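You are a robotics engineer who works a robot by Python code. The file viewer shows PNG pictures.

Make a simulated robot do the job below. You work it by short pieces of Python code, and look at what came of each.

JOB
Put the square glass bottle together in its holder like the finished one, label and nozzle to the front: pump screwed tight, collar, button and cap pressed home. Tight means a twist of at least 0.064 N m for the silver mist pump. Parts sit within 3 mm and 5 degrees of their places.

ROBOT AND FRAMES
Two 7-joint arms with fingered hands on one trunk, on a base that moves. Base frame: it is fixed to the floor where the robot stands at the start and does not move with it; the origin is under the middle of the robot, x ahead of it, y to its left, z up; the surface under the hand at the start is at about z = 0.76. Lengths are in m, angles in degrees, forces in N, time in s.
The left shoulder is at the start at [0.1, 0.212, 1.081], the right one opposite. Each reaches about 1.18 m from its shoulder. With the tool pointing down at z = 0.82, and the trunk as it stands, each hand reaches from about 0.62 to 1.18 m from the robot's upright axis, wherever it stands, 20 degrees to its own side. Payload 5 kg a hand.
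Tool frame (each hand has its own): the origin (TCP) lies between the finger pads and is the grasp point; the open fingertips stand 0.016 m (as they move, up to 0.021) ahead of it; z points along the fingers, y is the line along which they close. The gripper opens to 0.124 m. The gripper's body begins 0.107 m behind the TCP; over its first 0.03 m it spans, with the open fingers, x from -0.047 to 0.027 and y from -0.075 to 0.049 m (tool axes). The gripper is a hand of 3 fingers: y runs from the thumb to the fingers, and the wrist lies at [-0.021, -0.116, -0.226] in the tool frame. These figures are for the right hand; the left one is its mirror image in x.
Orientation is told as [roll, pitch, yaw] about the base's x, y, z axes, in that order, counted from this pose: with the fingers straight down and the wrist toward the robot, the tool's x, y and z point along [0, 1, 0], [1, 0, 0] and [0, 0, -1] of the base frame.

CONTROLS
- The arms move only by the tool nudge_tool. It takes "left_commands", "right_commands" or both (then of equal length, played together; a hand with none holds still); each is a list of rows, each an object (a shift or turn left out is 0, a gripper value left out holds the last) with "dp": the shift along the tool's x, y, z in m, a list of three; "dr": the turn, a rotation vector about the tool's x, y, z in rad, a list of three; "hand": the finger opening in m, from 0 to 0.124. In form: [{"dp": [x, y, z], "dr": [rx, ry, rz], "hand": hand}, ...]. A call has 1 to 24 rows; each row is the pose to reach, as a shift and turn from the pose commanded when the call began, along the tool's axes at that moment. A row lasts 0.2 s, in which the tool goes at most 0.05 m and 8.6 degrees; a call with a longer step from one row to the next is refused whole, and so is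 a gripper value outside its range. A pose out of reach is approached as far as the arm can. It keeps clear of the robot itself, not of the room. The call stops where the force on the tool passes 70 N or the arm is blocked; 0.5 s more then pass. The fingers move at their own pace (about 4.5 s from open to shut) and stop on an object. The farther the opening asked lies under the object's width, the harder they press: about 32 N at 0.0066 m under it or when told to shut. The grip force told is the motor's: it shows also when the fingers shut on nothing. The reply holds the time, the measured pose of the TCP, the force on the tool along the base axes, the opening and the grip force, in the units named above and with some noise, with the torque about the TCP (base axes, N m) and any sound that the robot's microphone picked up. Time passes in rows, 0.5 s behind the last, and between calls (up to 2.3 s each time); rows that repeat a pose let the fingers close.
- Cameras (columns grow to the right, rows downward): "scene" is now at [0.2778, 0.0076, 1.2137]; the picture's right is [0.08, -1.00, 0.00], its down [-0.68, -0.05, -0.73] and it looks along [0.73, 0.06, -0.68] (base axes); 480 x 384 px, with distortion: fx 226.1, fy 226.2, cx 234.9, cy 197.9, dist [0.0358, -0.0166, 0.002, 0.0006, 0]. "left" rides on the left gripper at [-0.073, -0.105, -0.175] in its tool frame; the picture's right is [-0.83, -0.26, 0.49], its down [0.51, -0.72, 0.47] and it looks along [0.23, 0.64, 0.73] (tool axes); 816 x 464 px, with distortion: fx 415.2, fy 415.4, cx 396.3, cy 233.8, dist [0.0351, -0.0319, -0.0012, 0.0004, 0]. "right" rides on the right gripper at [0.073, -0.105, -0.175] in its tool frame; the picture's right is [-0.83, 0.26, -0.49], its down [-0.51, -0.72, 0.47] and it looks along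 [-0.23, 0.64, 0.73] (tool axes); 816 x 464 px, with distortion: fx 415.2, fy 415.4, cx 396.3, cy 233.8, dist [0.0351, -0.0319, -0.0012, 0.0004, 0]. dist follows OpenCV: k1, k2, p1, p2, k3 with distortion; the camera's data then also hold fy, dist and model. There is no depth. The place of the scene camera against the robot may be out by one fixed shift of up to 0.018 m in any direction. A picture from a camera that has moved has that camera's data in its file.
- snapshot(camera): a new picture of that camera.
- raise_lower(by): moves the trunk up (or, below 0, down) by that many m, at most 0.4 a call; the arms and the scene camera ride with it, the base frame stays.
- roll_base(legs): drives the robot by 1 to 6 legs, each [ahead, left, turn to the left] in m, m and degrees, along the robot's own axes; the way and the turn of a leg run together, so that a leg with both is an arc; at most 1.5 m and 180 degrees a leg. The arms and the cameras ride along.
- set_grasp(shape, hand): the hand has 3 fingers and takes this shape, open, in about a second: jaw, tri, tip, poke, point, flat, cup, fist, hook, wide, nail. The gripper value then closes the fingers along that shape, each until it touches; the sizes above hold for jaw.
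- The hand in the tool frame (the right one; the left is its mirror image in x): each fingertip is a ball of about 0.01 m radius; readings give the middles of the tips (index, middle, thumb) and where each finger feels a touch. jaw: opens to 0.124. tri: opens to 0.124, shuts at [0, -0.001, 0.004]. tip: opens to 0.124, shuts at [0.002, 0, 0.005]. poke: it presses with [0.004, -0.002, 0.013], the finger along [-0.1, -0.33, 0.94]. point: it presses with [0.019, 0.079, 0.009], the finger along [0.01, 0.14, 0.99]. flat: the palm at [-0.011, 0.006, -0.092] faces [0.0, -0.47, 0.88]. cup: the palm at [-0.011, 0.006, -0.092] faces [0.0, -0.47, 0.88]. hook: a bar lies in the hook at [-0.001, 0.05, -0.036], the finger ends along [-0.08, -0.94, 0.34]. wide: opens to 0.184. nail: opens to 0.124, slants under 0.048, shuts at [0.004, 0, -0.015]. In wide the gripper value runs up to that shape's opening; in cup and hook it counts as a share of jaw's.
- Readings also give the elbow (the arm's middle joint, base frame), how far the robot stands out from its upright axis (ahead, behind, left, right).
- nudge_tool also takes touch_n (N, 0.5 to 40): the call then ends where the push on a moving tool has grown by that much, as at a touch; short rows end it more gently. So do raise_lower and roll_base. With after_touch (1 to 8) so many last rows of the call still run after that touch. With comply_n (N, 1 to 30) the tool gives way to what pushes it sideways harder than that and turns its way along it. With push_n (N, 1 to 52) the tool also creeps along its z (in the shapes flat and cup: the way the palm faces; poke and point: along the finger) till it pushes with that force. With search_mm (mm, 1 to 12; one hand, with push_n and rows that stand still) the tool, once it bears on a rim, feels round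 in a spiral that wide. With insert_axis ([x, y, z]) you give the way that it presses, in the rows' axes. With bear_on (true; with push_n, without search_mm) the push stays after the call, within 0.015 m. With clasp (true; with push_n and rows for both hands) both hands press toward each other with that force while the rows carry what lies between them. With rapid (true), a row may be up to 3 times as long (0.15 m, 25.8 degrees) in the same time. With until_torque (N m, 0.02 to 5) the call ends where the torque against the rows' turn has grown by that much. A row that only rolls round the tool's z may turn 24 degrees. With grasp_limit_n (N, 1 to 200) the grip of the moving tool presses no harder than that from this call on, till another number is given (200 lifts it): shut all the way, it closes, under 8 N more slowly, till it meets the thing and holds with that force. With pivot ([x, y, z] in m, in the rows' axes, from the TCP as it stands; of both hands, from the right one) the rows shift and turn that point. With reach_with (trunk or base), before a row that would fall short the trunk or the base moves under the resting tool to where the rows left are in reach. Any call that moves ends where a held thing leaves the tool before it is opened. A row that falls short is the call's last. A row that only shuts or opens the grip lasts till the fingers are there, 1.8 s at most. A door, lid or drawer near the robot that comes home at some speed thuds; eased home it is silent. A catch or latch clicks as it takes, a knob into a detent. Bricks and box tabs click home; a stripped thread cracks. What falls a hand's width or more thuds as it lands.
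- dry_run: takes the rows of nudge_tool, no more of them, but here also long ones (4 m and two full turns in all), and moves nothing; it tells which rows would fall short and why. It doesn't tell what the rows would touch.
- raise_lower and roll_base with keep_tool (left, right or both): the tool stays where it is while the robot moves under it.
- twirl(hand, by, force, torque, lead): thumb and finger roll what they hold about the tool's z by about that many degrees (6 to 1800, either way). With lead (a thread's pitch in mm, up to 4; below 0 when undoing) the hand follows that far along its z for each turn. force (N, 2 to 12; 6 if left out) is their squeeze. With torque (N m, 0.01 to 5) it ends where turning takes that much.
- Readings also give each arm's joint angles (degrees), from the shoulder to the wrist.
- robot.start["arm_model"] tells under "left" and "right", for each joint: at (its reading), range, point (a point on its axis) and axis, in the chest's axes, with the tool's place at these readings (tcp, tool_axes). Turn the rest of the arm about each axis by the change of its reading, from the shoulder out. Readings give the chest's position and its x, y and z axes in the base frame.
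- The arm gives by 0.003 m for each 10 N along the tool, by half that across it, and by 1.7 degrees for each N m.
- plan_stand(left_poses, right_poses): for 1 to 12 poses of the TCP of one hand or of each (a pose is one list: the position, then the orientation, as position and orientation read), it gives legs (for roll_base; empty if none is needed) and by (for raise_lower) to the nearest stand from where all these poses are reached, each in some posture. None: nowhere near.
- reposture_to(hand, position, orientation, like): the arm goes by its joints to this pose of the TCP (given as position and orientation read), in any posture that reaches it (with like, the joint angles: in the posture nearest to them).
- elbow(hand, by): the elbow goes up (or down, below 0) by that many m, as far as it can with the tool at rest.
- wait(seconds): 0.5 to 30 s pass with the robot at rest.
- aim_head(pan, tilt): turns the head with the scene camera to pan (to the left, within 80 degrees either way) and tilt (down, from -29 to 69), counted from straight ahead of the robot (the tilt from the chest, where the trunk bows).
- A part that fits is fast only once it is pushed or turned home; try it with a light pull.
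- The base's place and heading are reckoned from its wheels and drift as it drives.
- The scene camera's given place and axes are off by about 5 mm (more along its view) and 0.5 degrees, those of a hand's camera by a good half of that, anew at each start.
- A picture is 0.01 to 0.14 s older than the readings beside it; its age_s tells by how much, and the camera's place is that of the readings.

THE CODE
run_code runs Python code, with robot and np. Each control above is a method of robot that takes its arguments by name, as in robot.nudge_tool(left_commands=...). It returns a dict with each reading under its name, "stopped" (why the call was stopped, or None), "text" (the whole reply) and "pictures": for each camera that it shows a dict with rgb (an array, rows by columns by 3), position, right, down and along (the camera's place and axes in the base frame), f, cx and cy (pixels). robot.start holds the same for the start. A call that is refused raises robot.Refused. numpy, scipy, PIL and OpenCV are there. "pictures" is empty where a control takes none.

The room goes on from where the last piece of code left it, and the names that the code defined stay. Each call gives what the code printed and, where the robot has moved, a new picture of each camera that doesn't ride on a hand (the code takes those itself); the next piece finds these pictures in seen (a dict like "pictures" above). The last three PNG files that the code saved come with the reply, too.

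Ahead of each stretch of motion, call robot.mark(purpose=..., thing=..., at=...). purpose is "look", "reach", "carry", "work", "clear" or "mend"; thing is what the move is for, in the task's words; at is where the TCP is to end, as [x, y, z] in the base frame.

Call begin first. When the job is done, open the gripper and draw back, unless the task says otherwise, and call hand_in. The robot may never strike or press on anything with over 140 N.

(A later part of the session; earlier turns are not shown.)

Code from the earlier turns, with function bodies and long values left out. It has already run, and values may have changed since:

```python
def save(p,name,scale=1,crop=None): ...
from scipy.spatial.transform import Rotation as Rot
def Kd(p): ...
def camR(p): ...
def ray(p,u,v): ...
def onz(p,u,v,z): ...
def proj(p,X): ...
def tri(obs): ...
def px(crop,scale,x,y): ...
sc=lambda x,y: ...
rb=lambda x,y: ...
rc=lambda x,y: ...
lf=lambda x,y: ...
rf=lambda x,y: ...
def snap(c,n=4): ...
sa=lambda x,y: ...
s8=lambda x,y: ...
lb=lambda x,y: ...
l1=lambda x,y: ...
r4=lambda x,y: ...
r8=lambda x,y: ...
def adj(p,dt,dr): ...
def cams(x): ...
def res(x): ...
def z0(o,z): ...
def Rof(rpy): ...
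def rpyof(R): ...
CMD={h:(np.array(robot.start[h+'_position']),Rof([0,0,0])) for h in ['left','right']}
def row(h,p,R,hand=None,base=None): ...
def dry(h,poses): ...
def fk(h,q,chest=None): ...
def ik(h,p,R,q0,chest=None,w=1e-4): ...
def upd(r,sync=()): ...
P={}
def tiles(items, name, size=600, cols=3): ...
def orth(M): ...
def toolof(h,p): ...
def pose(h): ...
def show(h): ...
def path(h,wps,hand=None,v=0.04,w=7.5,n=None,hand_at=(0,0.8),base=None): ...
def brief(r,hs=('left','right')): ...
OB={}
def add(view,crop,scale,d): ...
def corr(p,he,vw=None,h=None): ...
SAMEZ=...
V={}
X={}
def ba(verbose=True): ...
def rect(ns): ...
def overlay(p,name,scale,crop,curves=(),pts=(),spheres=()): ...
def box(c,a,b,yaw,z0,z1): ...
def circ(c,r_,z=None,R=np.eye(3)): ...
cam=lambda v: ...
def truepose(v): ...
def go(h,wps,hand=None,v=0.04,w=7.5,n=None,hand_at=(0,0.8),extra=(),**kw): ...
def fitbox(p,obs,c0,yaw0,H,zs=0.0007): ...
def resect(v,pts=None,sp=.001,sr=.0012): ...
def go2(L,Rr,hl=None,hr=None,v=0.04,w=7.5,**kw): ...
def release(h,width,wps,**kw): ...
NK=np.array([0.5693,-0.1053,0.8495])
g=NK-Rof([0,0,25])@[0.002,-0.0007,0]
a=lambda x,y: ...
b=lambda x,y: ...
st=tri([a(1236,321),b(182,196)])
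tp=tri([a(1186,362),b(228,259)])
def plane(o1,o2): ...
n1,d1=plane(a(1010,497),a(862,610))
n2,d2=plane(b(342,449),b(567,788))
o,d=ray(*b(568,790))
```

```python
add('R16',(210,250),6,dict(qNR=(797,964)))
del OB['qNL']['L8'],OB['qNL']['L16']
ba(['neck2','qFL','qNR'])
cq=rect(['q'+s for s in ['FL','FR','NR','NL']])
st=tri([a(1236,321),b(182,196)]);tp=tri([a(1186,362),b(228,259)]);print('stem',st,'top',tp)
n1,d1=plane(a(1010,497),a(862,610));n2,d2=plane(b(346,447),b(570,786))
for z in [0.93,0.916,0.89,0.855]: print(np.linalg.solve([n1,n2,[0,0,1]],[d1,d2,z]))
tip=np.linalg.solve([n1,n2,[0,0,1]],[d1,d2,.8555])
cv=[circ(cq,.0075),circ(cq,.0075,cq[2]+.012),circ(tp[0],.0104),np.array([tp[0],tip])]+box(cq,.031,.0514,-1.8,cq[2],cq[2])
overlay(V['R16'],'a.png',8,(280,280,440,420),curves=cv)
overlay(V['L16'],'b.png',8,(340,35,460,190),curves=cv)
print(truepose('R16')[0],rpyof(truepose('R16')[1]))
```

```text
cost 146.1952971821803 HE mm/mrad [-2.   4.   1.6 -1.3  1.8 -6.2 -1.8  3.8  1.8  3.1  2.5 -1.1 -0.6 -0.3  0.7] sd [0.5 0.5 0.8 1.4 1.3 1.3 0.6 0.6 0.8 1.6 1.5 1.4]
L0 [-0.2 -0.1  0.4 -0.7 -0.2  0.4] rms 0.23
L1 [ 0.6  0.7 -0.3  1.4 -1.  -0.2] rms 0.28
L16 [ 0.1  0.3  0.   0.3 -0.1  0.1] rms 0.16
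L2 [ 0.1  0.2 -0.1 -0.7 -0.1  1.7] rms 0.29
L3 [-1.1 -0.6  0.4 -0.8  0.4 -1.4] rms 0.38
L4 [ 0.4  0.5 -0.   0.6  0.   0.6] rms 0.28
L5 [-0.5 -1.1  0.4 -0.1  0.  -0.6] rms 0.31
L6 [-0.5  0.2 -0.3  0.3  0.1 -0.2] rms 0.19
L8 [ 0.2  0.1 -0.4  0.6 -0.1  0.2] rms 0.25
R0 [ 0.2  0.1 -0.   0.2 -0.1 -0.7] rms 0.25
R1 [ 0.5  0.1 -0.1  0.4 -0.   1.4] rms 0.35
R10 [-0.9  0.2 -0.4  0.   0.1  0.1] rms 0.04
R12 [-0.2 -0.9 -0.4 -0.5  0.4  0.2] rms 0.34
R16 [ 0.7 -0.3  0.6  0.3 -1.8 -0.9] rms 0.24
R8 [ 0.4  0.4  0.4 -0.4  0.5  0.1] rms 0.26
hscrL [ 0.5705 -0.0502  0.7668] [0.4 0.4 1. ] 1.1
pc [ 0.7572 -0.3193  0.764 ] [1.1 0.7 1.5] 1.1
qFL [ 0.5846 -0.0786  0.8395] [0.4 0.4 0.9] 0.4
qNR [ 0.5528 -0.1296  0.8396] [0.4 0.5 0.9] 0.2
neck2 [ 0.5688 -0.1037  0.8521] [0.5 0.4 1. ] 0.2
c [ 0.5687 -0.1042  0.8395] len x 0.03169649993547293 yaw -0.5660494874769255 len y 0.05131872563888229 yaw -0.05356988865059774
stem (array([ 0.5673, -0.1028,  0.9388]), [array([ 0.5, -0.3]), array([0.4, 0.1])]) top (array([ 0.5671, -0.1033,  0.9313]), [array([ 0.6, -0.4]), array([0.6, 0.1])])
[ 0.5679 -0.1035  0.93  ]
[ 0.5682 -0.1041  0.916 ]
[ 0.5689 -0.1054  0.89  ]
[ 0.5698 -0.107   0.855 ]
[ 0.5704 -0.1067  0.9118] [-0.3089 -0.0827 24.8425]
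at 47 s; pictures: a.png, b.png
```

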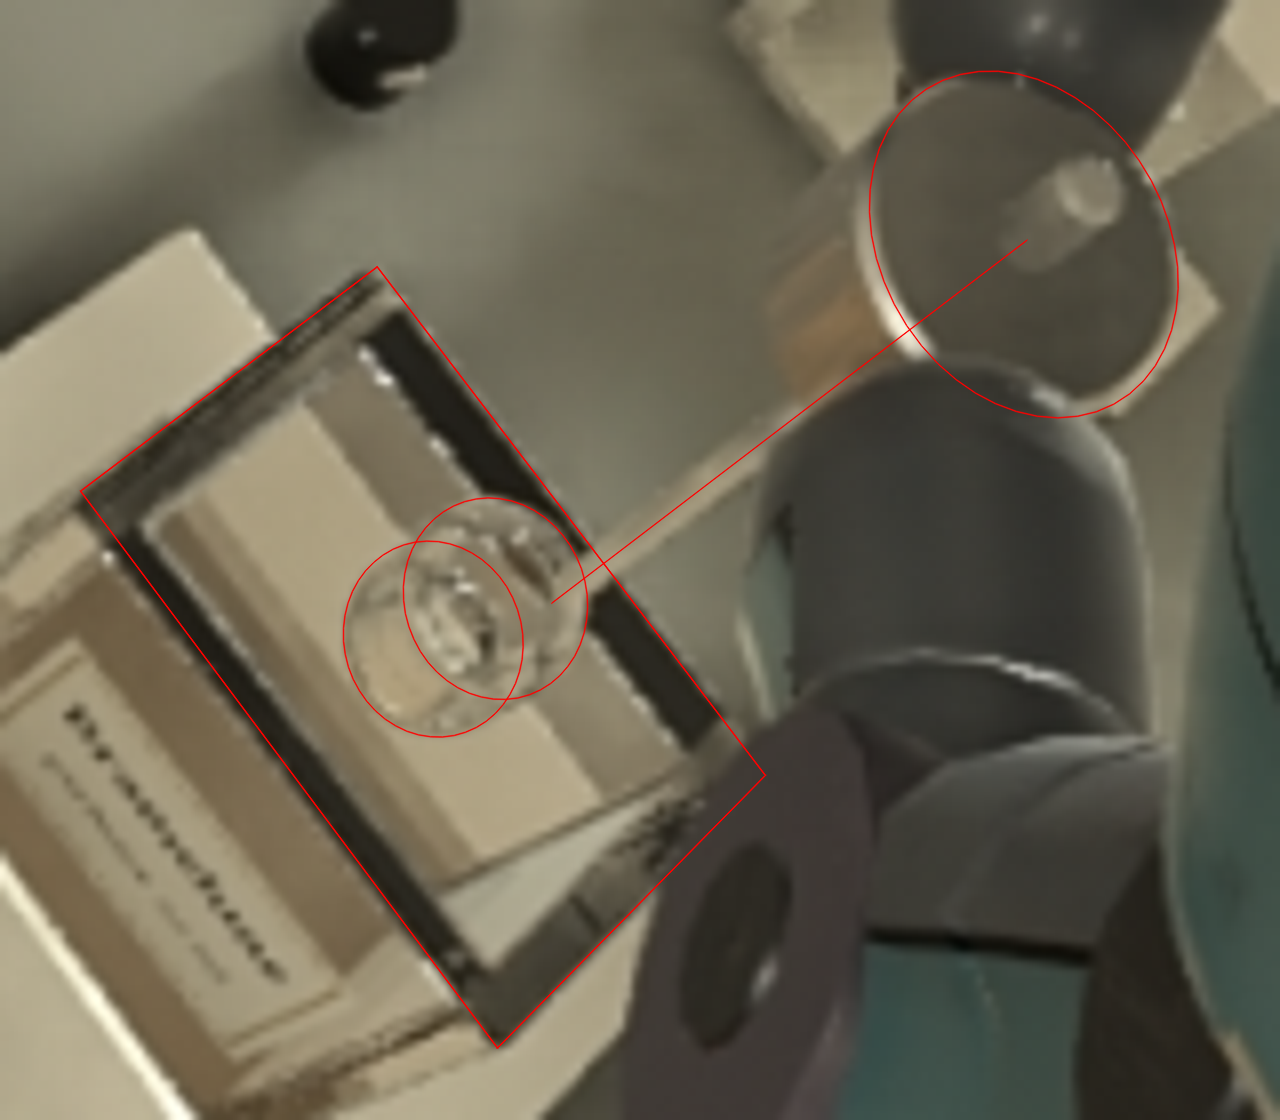

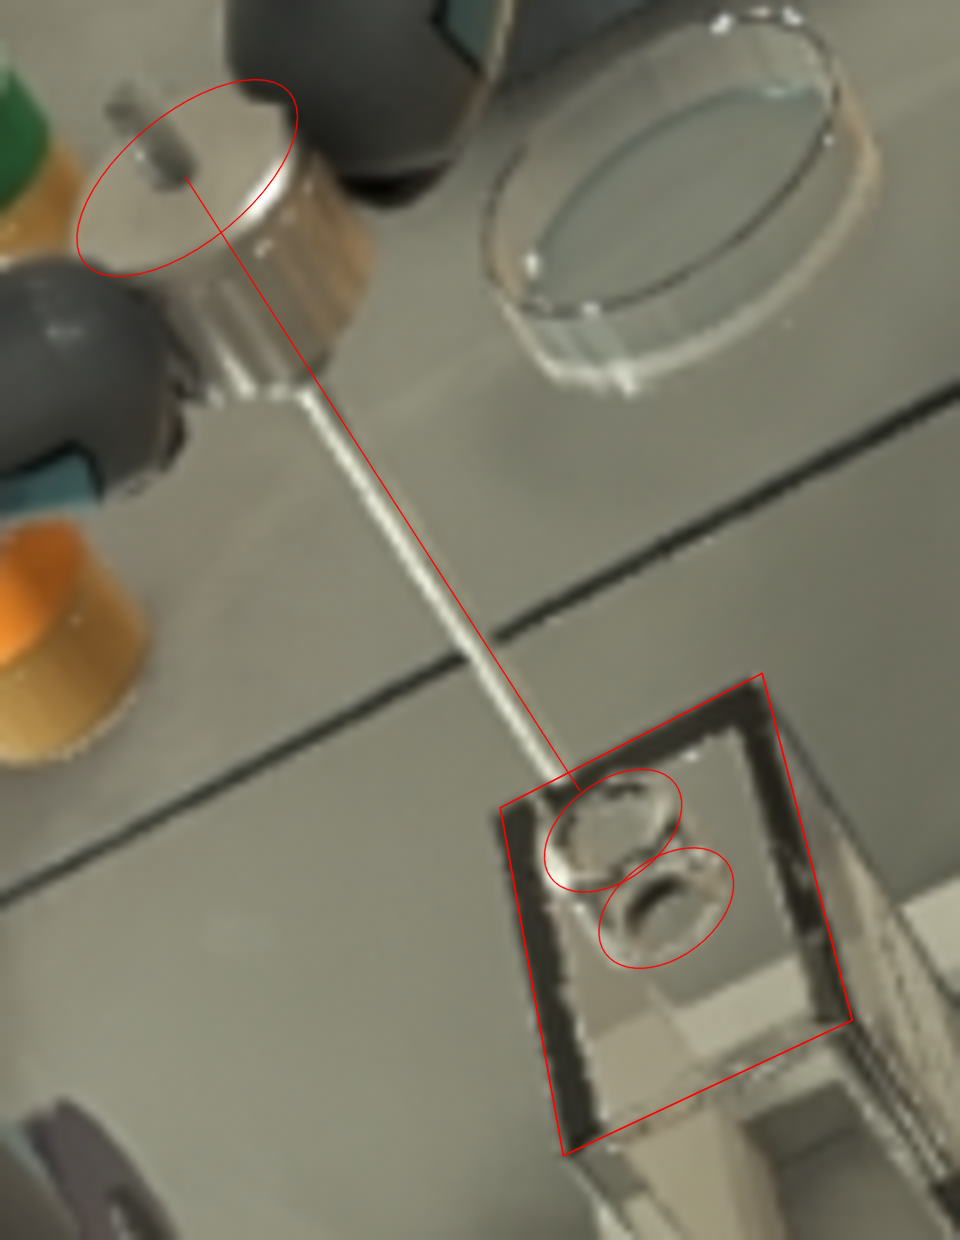

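```python
NK=np.array([0.5688,-0.1040,0.8518])
T,RT=truepose('R16');CMD['right']=(T,RT)
top=np.array([0.5674,-0.1033,0.9312]);ax=tip-top;ax/=np.linalg.norm(ax)
top_t=RT.T@(top-T);ax_t=RT.T@ax;print(top_t,ax_t)
def align(a,b):
    v=np.cross(a,b);return Rot.from_rotvec(v/np.linalg.norm(v)*np.arccos(np.clip(a@b,-1,1))).as_matrix()
R1=align(ax,np.array([0,0,-1.]))@RT;e=rpyof(R1);print(e)
w=lambda z:list(np.r_[NK[:2],z]-R1@top_t)+list(e)
print(w(0.93),w(0.872))
r=go('right',[w(0.9295),w(0.872)],v=0.009,w=2.0)
P['R17']=snap('right',6);P['L17']=snap('left',6)
save(P['R17'],'a.png',6,(210,220,470,464))
save(P['L17'],'b.png',10,(360,80,470,200))
```

```text
[ 0.0043 -0.0013 -0.0194] [-0.0519  0.0066  0.9986]
[ 2.9742  0.38   24.851 ]
[np.float64(0.5711903813658307), np.float64(-0.10647577561579864), np.float64(0.9103587014881103), np.float64(2.974167218289829), np.float64(0.37998530786249624), np.float64(24.85100942897159)] [np.float64(0.5711903813658307), np.float64(-0.10647577561579864), np.float64(0.8523587014881102), np.float64(2.974167218289829), np.float64(0.37998530786249624), np.float64(24.85100942897159)]
t: 49.8
right_position: [0.5696, -0.1067, 0.854]
right_orientation: [3.4, 0.7, 25.0]
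right_force: [-0.1, -0.2, 0.4]
right_moment: [-0.01, 0.02, 0.0]
right_width: 0.0153
right_grip_force: 7.2
right_shape: nail
right_fingertips: [[0.0049, 0.0169, -0.0142], [-0.0135, -0.0039, -0.0697], [0.0038, -0.0199, -0.0176]]
right_touch: [[0.0044, 0.0092, -0.0147], -, [0.0036, -0.0117, -0.0166]]
right_joint angles: [93.6, 46.7, -50.1, 121.6, -122.4, 82.7, -142.1]
right_elbow: [0.2768, -0.5412, 0.9089]
right joints allow a turn about the tool's z of: [330.0, -20.0]
right pose [ 0.571  -0.1077  0.853 ] [ 3.38  0.63 24.93]
at 50 s; pictures: scene, a.png, b.png
```

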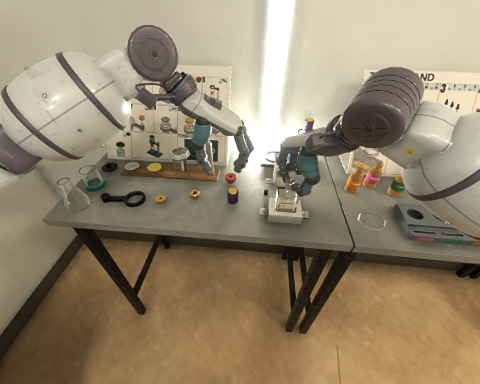

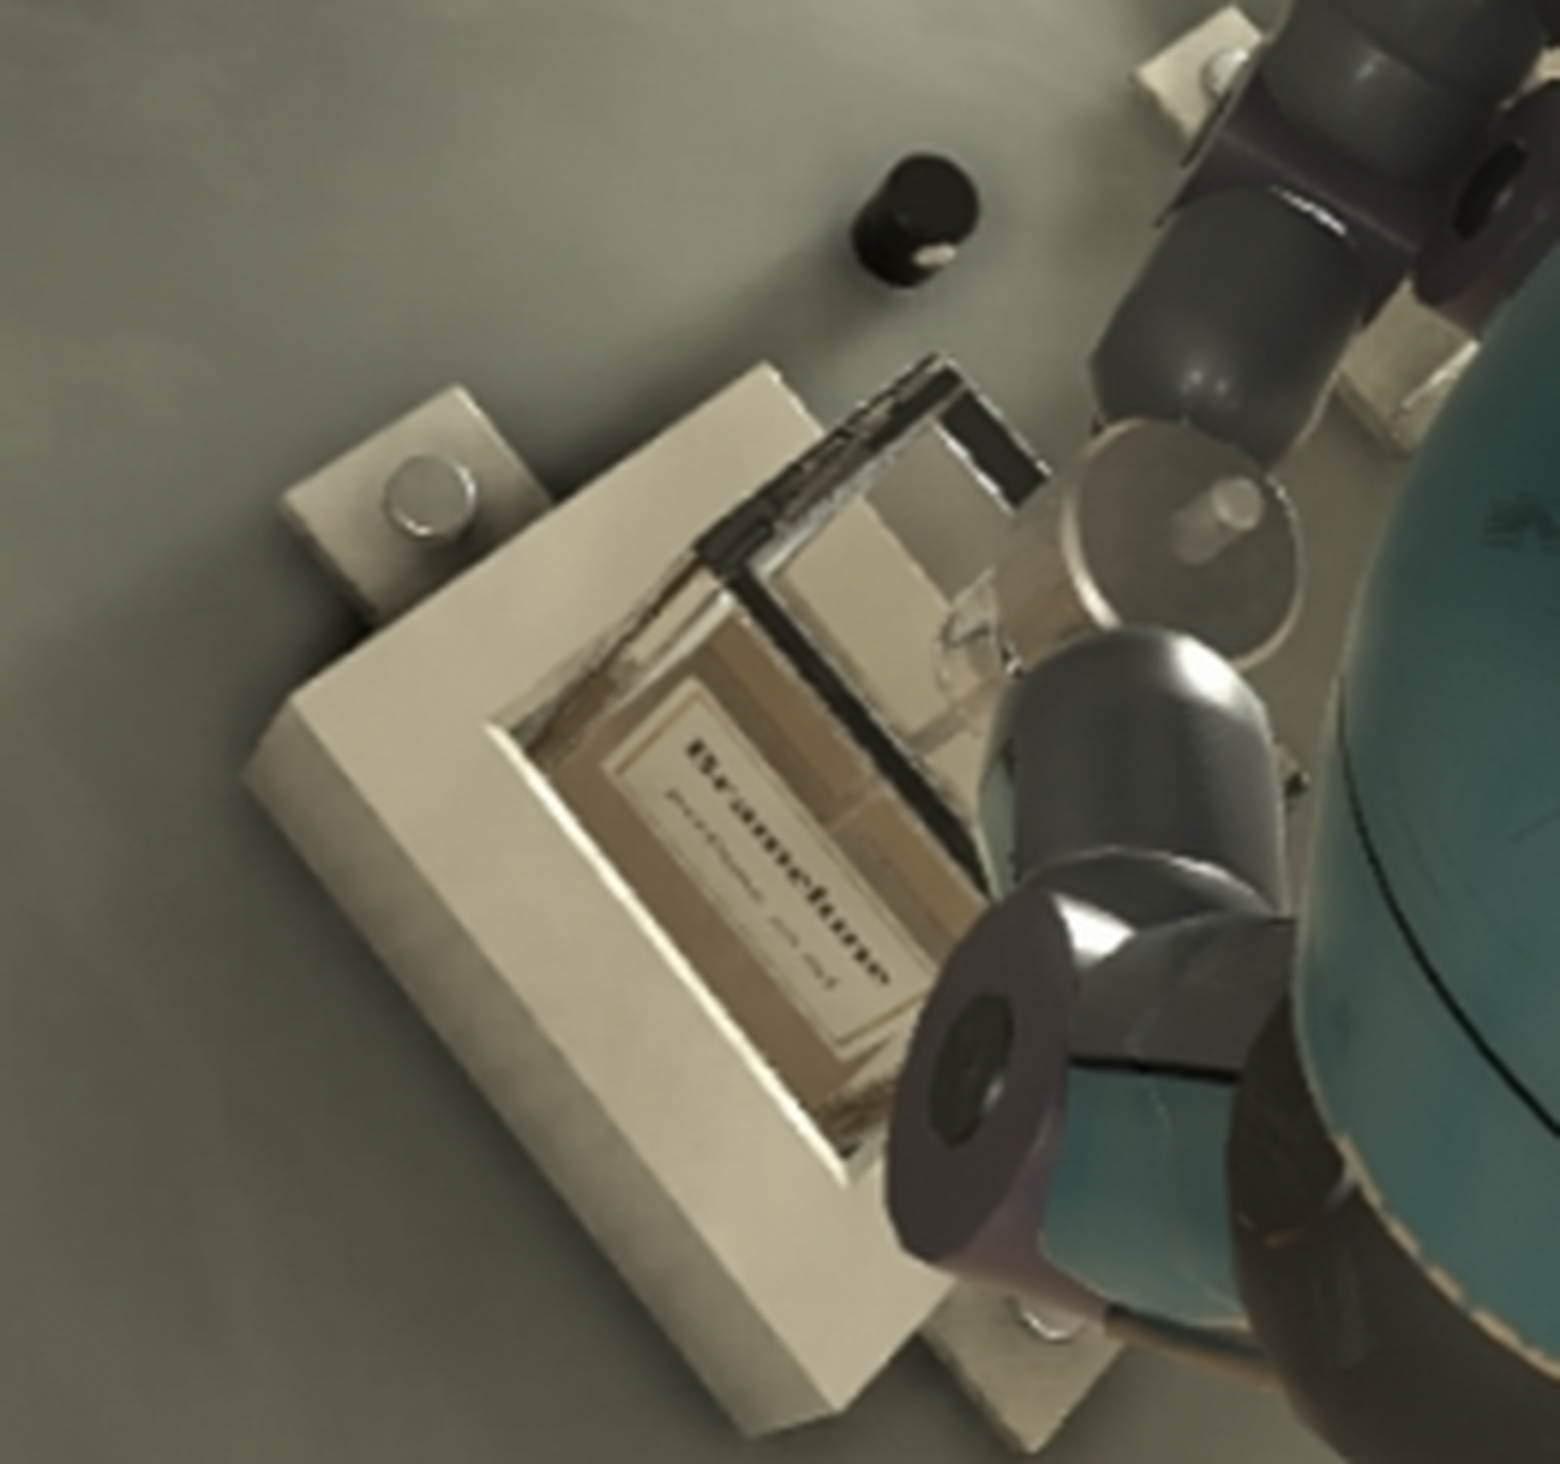

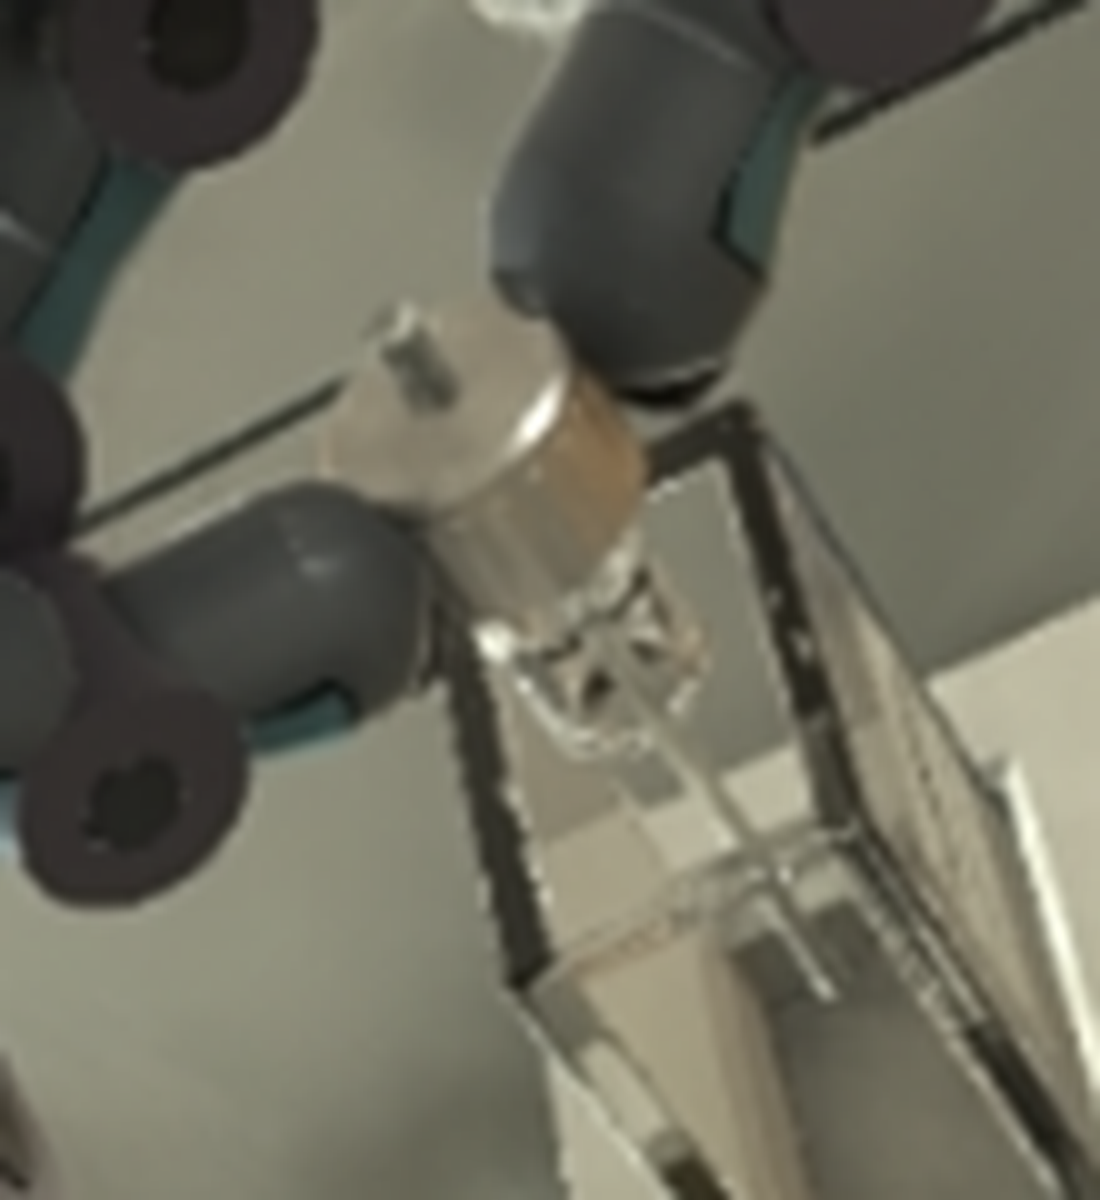

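```python
add('R17',(210,220),6,dict(hFL=(766,357),hNL=(292,697),hNR=(840,1411),ht3=(458,381),ht4=(276,501),hscrL=(430,495),ht2=(1031,1458),pNL=(485,724),pNR=(846,1190),tab4=(1129,72),tab3=(1234,1),button=(931,200),qFL=(940,349),qNL=(690,548)))
resect('R17')
add('L17',(360,80),10,dict(qNR=(743,391),qFL=(508,993),pNR=(1012,760)))
resect('L17');print(proj(V['L16'],X['qNR']),OB['qNR']['L17'],proj(V['L16'],X['qFL']),OB['qFL']['L17'])
a=lambda x,y:(V['R17'],)+px((210,220),6,x,y);b=lambda x,y:(V['L16'],)+px((360,80),10,x,y)
st=tri([a(1236,501),b(391,325)]);tp=tri([a(1186,542),b(443,408)]);print('stem',st,'top',tp)
T,RT=truepose('R17');print(T+RT@top_t)
print(onz(*b(830,998),tp[0][2]-.0755))
```

```text
R17 corr [-0.2  0.4 -0.3 -1.  -1.1 -0.5] cost 15.8 [ 0.5709 -0.1073  0.8527] [ 3.3   0.59 24.9 ]
L17 corr [-0.2  0.4 -0.1 -0.4  0.4 -0.2] cost 3.1 [0.5964 0.0589 0.8888] [ -0.45  -0.08 -81.97]
[[434.2453 118.6834]] (433.85, 118.65) [[410.5148 179.0678]] (410.35, 178.85)
stem (array([ 0.5684, -0.1048,  0.8803]), [array([ 0.3, -0.1]), array([0.2, 0. ])]) top (array([ 0.5687, -0.1049,  0.8715]), [array([ 0.2, -0.1]), array([0.1, 0. ])])
[ 0.5686 -0.1049  0.8723]
[ 0.5701 -0.1048  0.796 ]
at 50 s; pictures: none, as the robot has not moved
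```

```python
CMD['right']=truepose('R17');e=list(rpyof(CMD['right'][1]));e[0]-=.3
r=go('right',[[0.5710,-0.1065,0.849]+e,[0.5710,-0.1065,0.832]+e],n=12,touch_n=3)
P['R18']=snap('right',6);P['L18']=snap('left',6)
save(P['R18'],'a.png',5,(230,200,470,464))
save(P['L18'],'b.png',10,(360,80,470,200))
```

```text
t: 52.4
right_position: [0.5715, -0.1049, 0.8399]
right_orientation: [2.9, 0.7, 25.0]
right_force: [0.5, 0.7, 0.7]
right_moment: [-0.01, -0.01, 0.03]
right_width: 0.0153
right_grip_force: 6.6
right_shape: nail
right_fingertips: [[0.0058, 0.0163, -0.014], [-0.0135, -0.0039, -0.0697], [0.0038, -0.0199, -0.0176]]
right_touch: [[0.0034, 0.0095, -0.0143], -, [0.004, -0.0112, -0.0159]]
right_joint angles: [92.8, 46.6, -50.9, 121.5, -123.8, 82.0, -142.2]
right_elbow: [0.2723, -0.5392, 0.904]
right joints allow a turn about the tool's z of: [320.0, -20.0]
stopped in row 10 (right hand): the force on the tool changed by as much as was asked; the commanded pose now lies on the row's line, as far along as the tool got
right pose [ 0.5722 -0.106   0.841 ] [ 2.91  0.79 25.  ]
STOPPED stopped in row 10 (right hand): the force on the tool changed by as much as was asked; the commanded pose now lies on the row's line, as far along as the tool got
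at 52 s; pictures: scene, a.png, b.png
```

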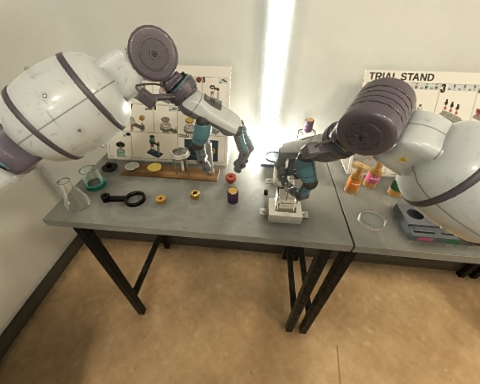

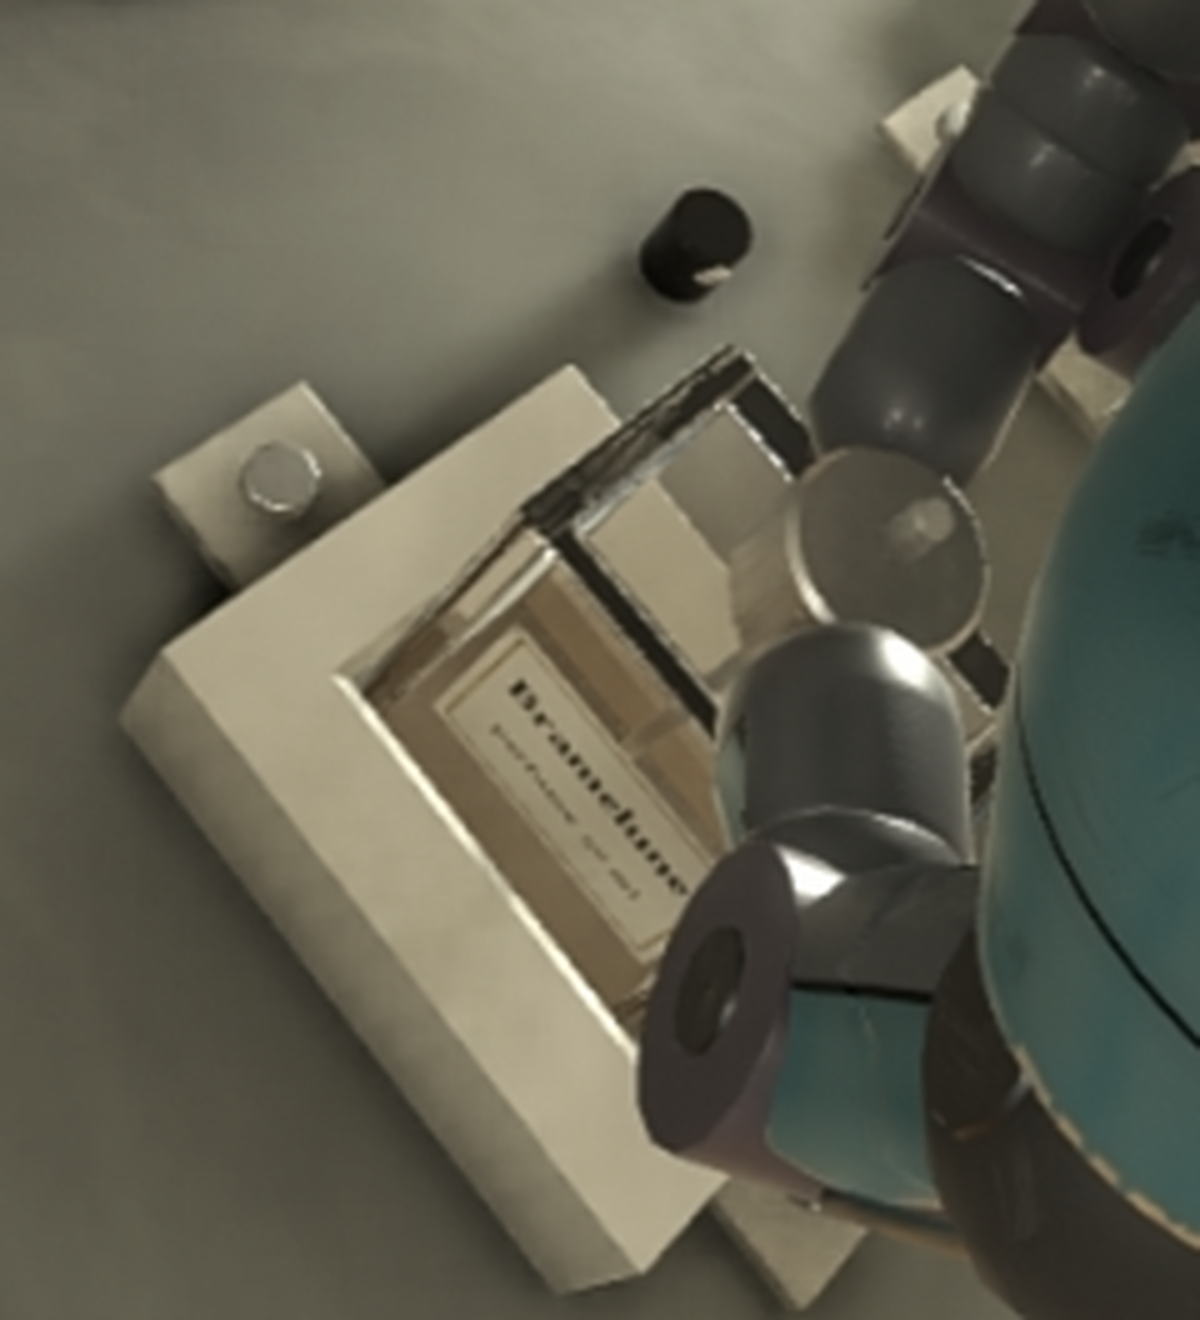

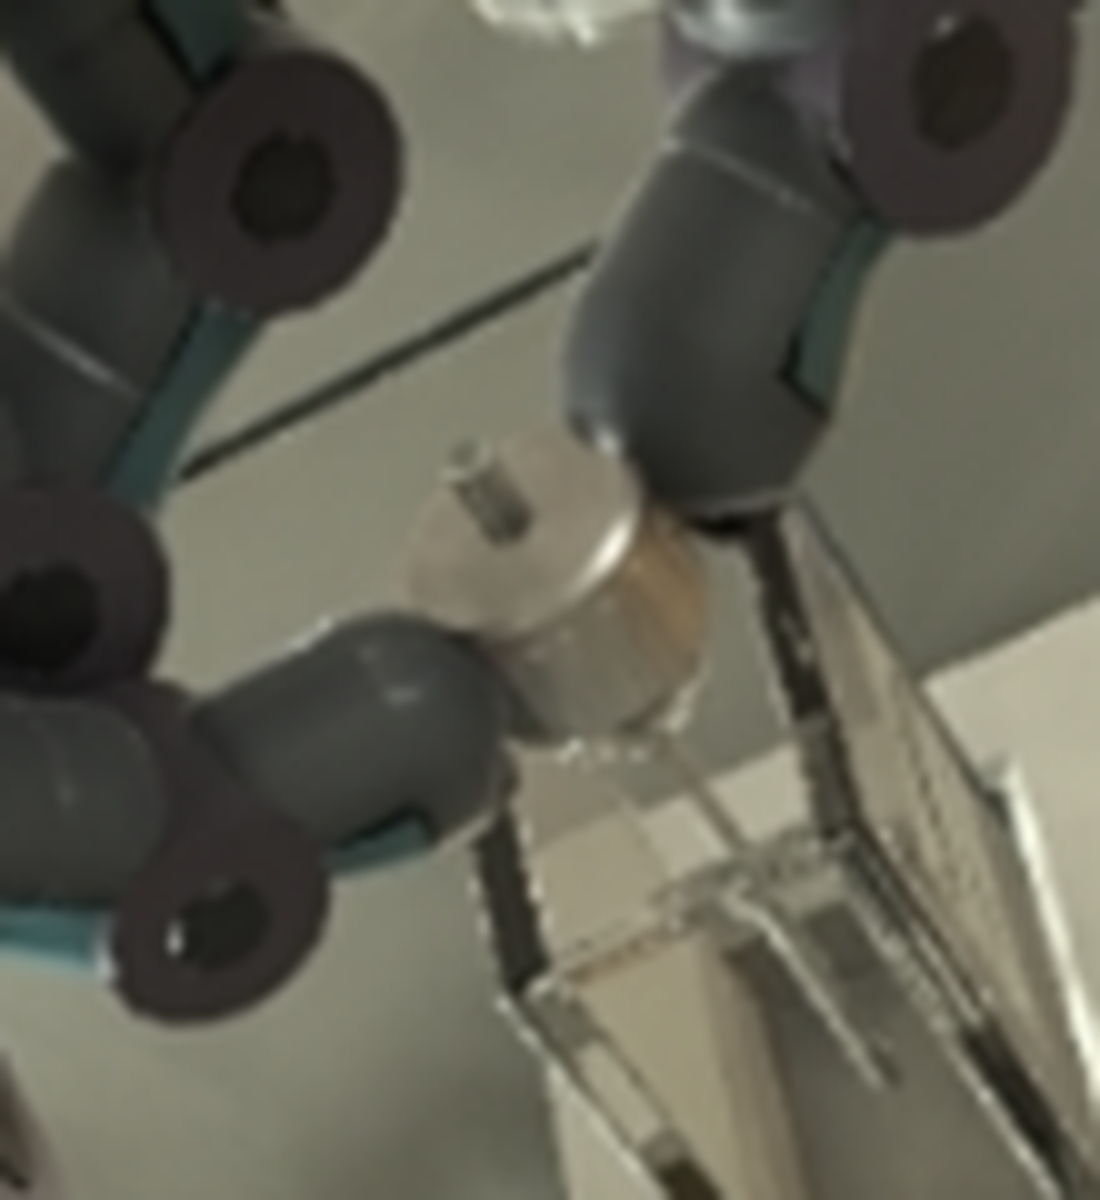

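```python
robot.mark(purpose='work',thing='silver mist pump',at=[0.571,-0.106,0.835])
r=robot.twirl(hand='right',by=180,force=6,torque=0.1,lead=2.5);upd(r);brief(r,['right']);show('right')
P['R19']=snap('right',6);P['L19']=snap('left',6)
save(P['R19'],'a.png',5,(230,200,470,464))
save(P['L19'],'b.png',10,(360,80,470,200))
```

```text
t: 65.1
right_position: [0.5705, -0.106, 0.8373]
right_orientation: [2.9, 0.7, 25.0]
right_force: [-1.3, -0.7, 0.2]
right_moment: [0.0, 0.02, 0.01]
right_width: 0.0213
right_grip_force: 0.1
right_shape: nail
right_fingertips: [[0.0119, 0.02, -0.0139], [-0.0125, -0.004, -0.0609], [-0.0041, -0.0219, -0.0174]]
right_joint angles: [92.6, 46.7, -50.9, 121.5, -123.9, 81.9, -142.2]
right_elbow: [0.2725, -0.5395, 0.9046]
fingers rolled: 179.0
strokes: 6
right pose [ 0.5717 -0.1058  0.8381] [ 2.75  0.81 25.  ]
at 65 s; pictures: scene, a.png, b.png
```

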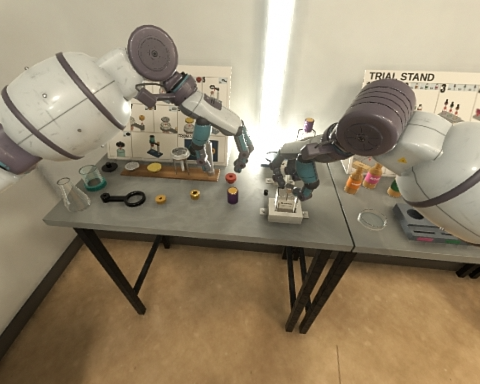

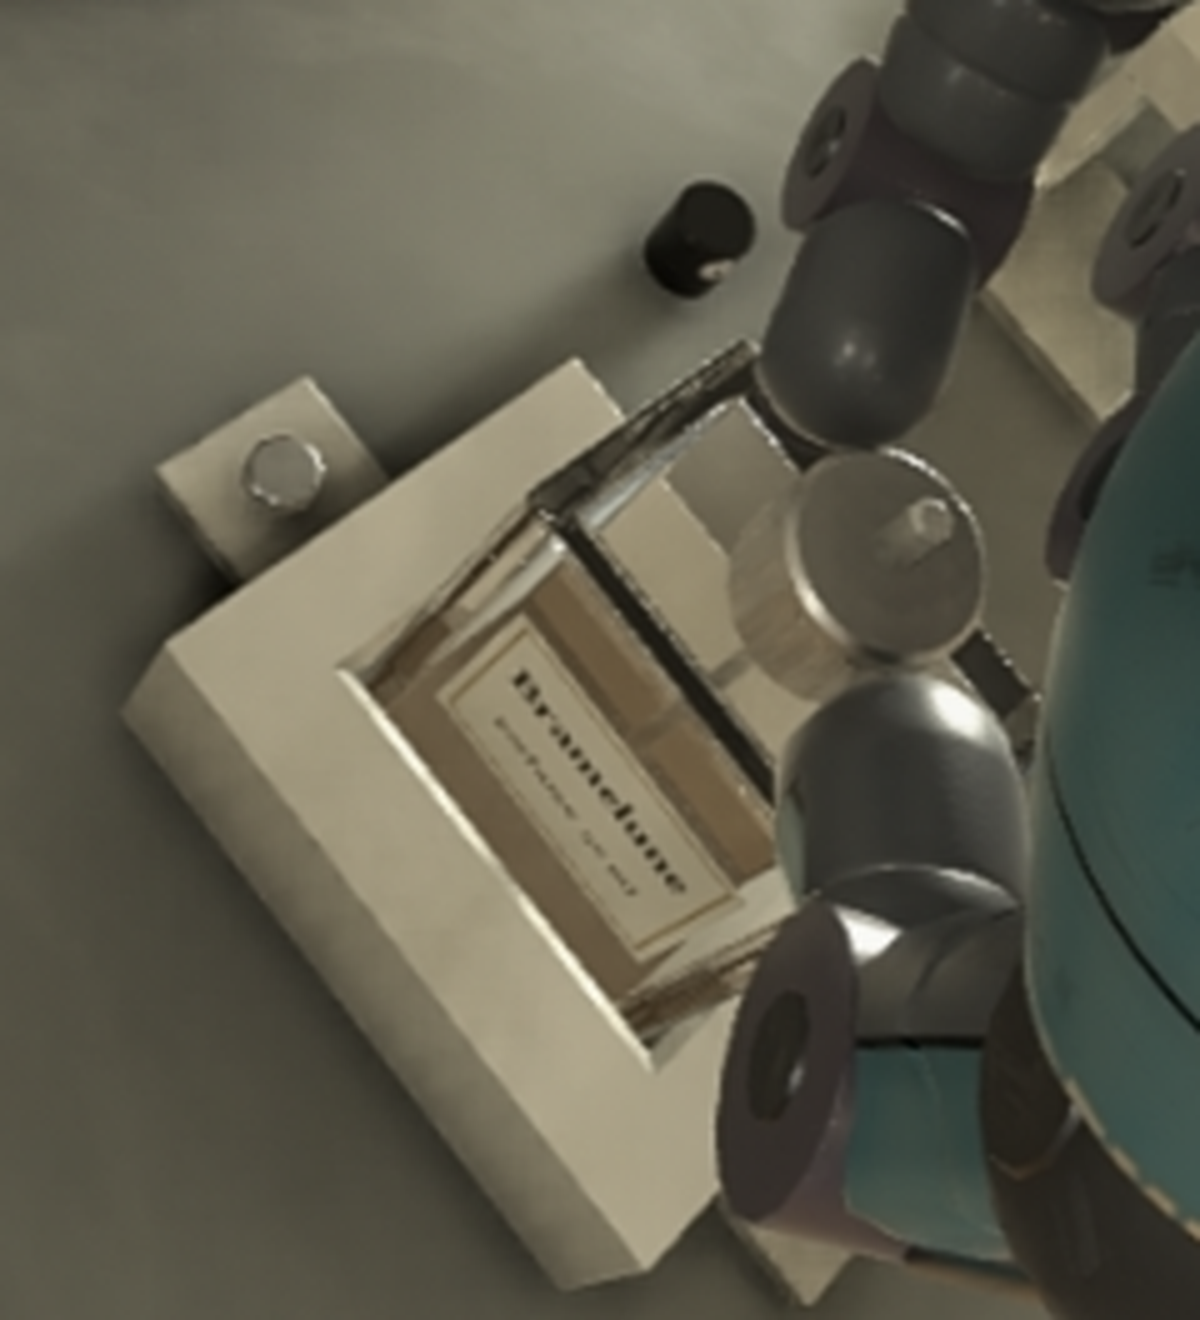

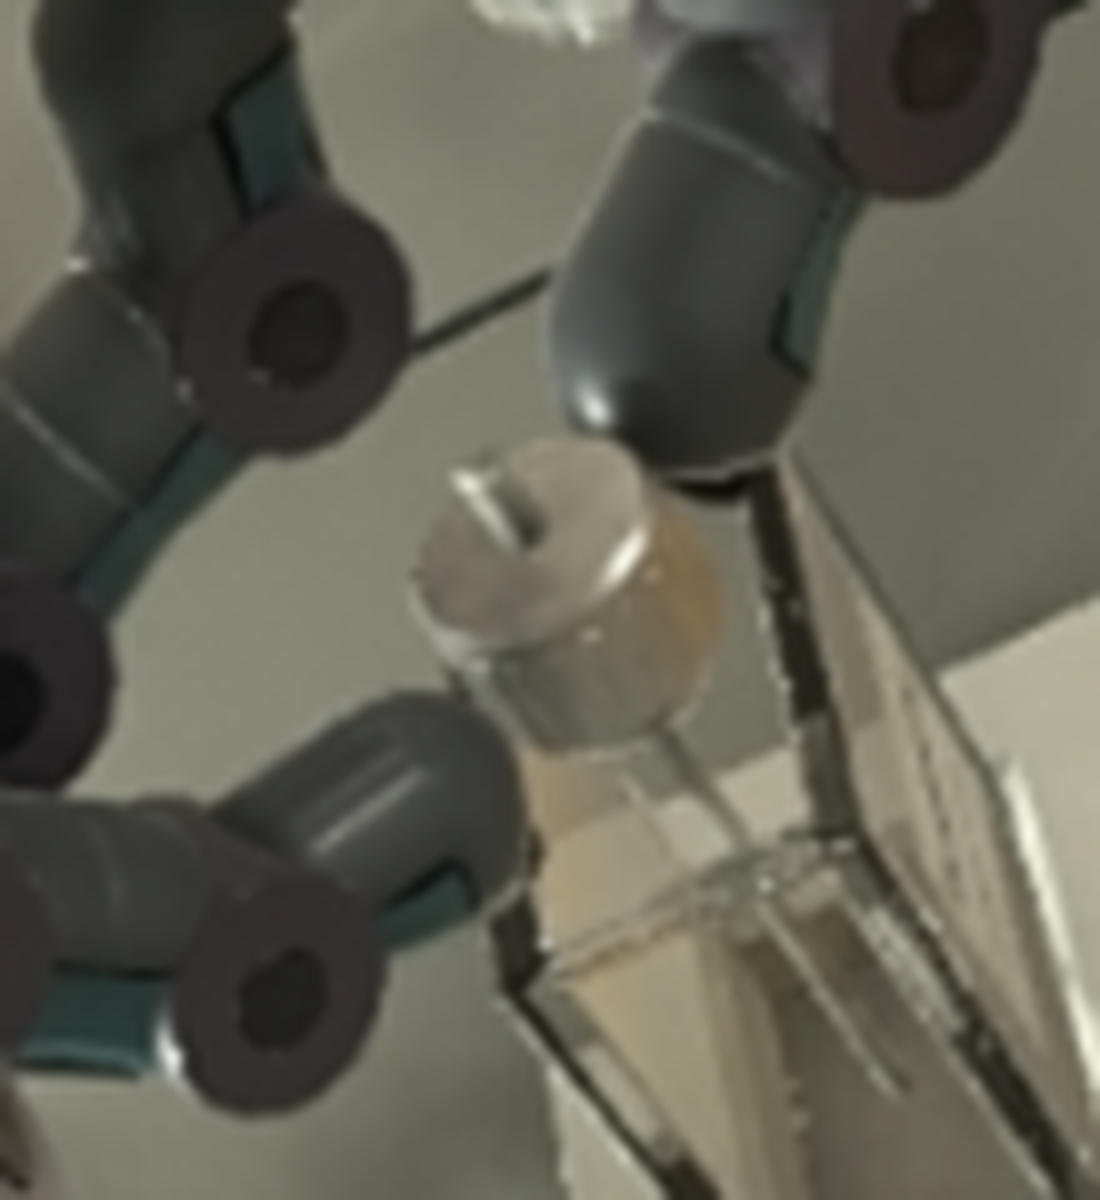

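```python
r=robot.twirl(hand='right',by=400,force=7,torque=0.1,lead=2.5);upd(r);brief(r,['right']);show('right')
P['R20']=snap('right',6);P['L20']=snap('left',6)
save(P['R20'],'a.png',5,(230,200,470,464))
save(P['L20'],'b.png',10,(360,80,470,200))
```

```text
t: 99.0
right_position: [0.5703, -0.1055, 0.8341]
right_orientation: [3.1, 0.3, 24.8]
right_force: [-0.3, -0.7, -0.6]
right_moment: [-0.02, -0.03, -0.01]
right_width: 0.0386
right_grip_force: 0.0
right_shape: nail
right_fingertips: [[0.0041, 0.0297, -0.0143], [-0.0131, -0.0039, -0.0561], [0.0031, -0.0296, -0.0163]]
right_joint angles: [92.3, 46.8, -51.1, 121.8, -124.5, 81.3, -141.8]
right_elbow: [0.2737, -0.5397, 0.9055]
fingers rolled: 383.0
strokes: 11
stopped: the twist at the wrist rose to the torque asked for
right pose [ 0.5695 -0.1051  0.8362] [ 2.85  0.33 24.82]
at 99 s; pictures: scene, a.png, b.png
```

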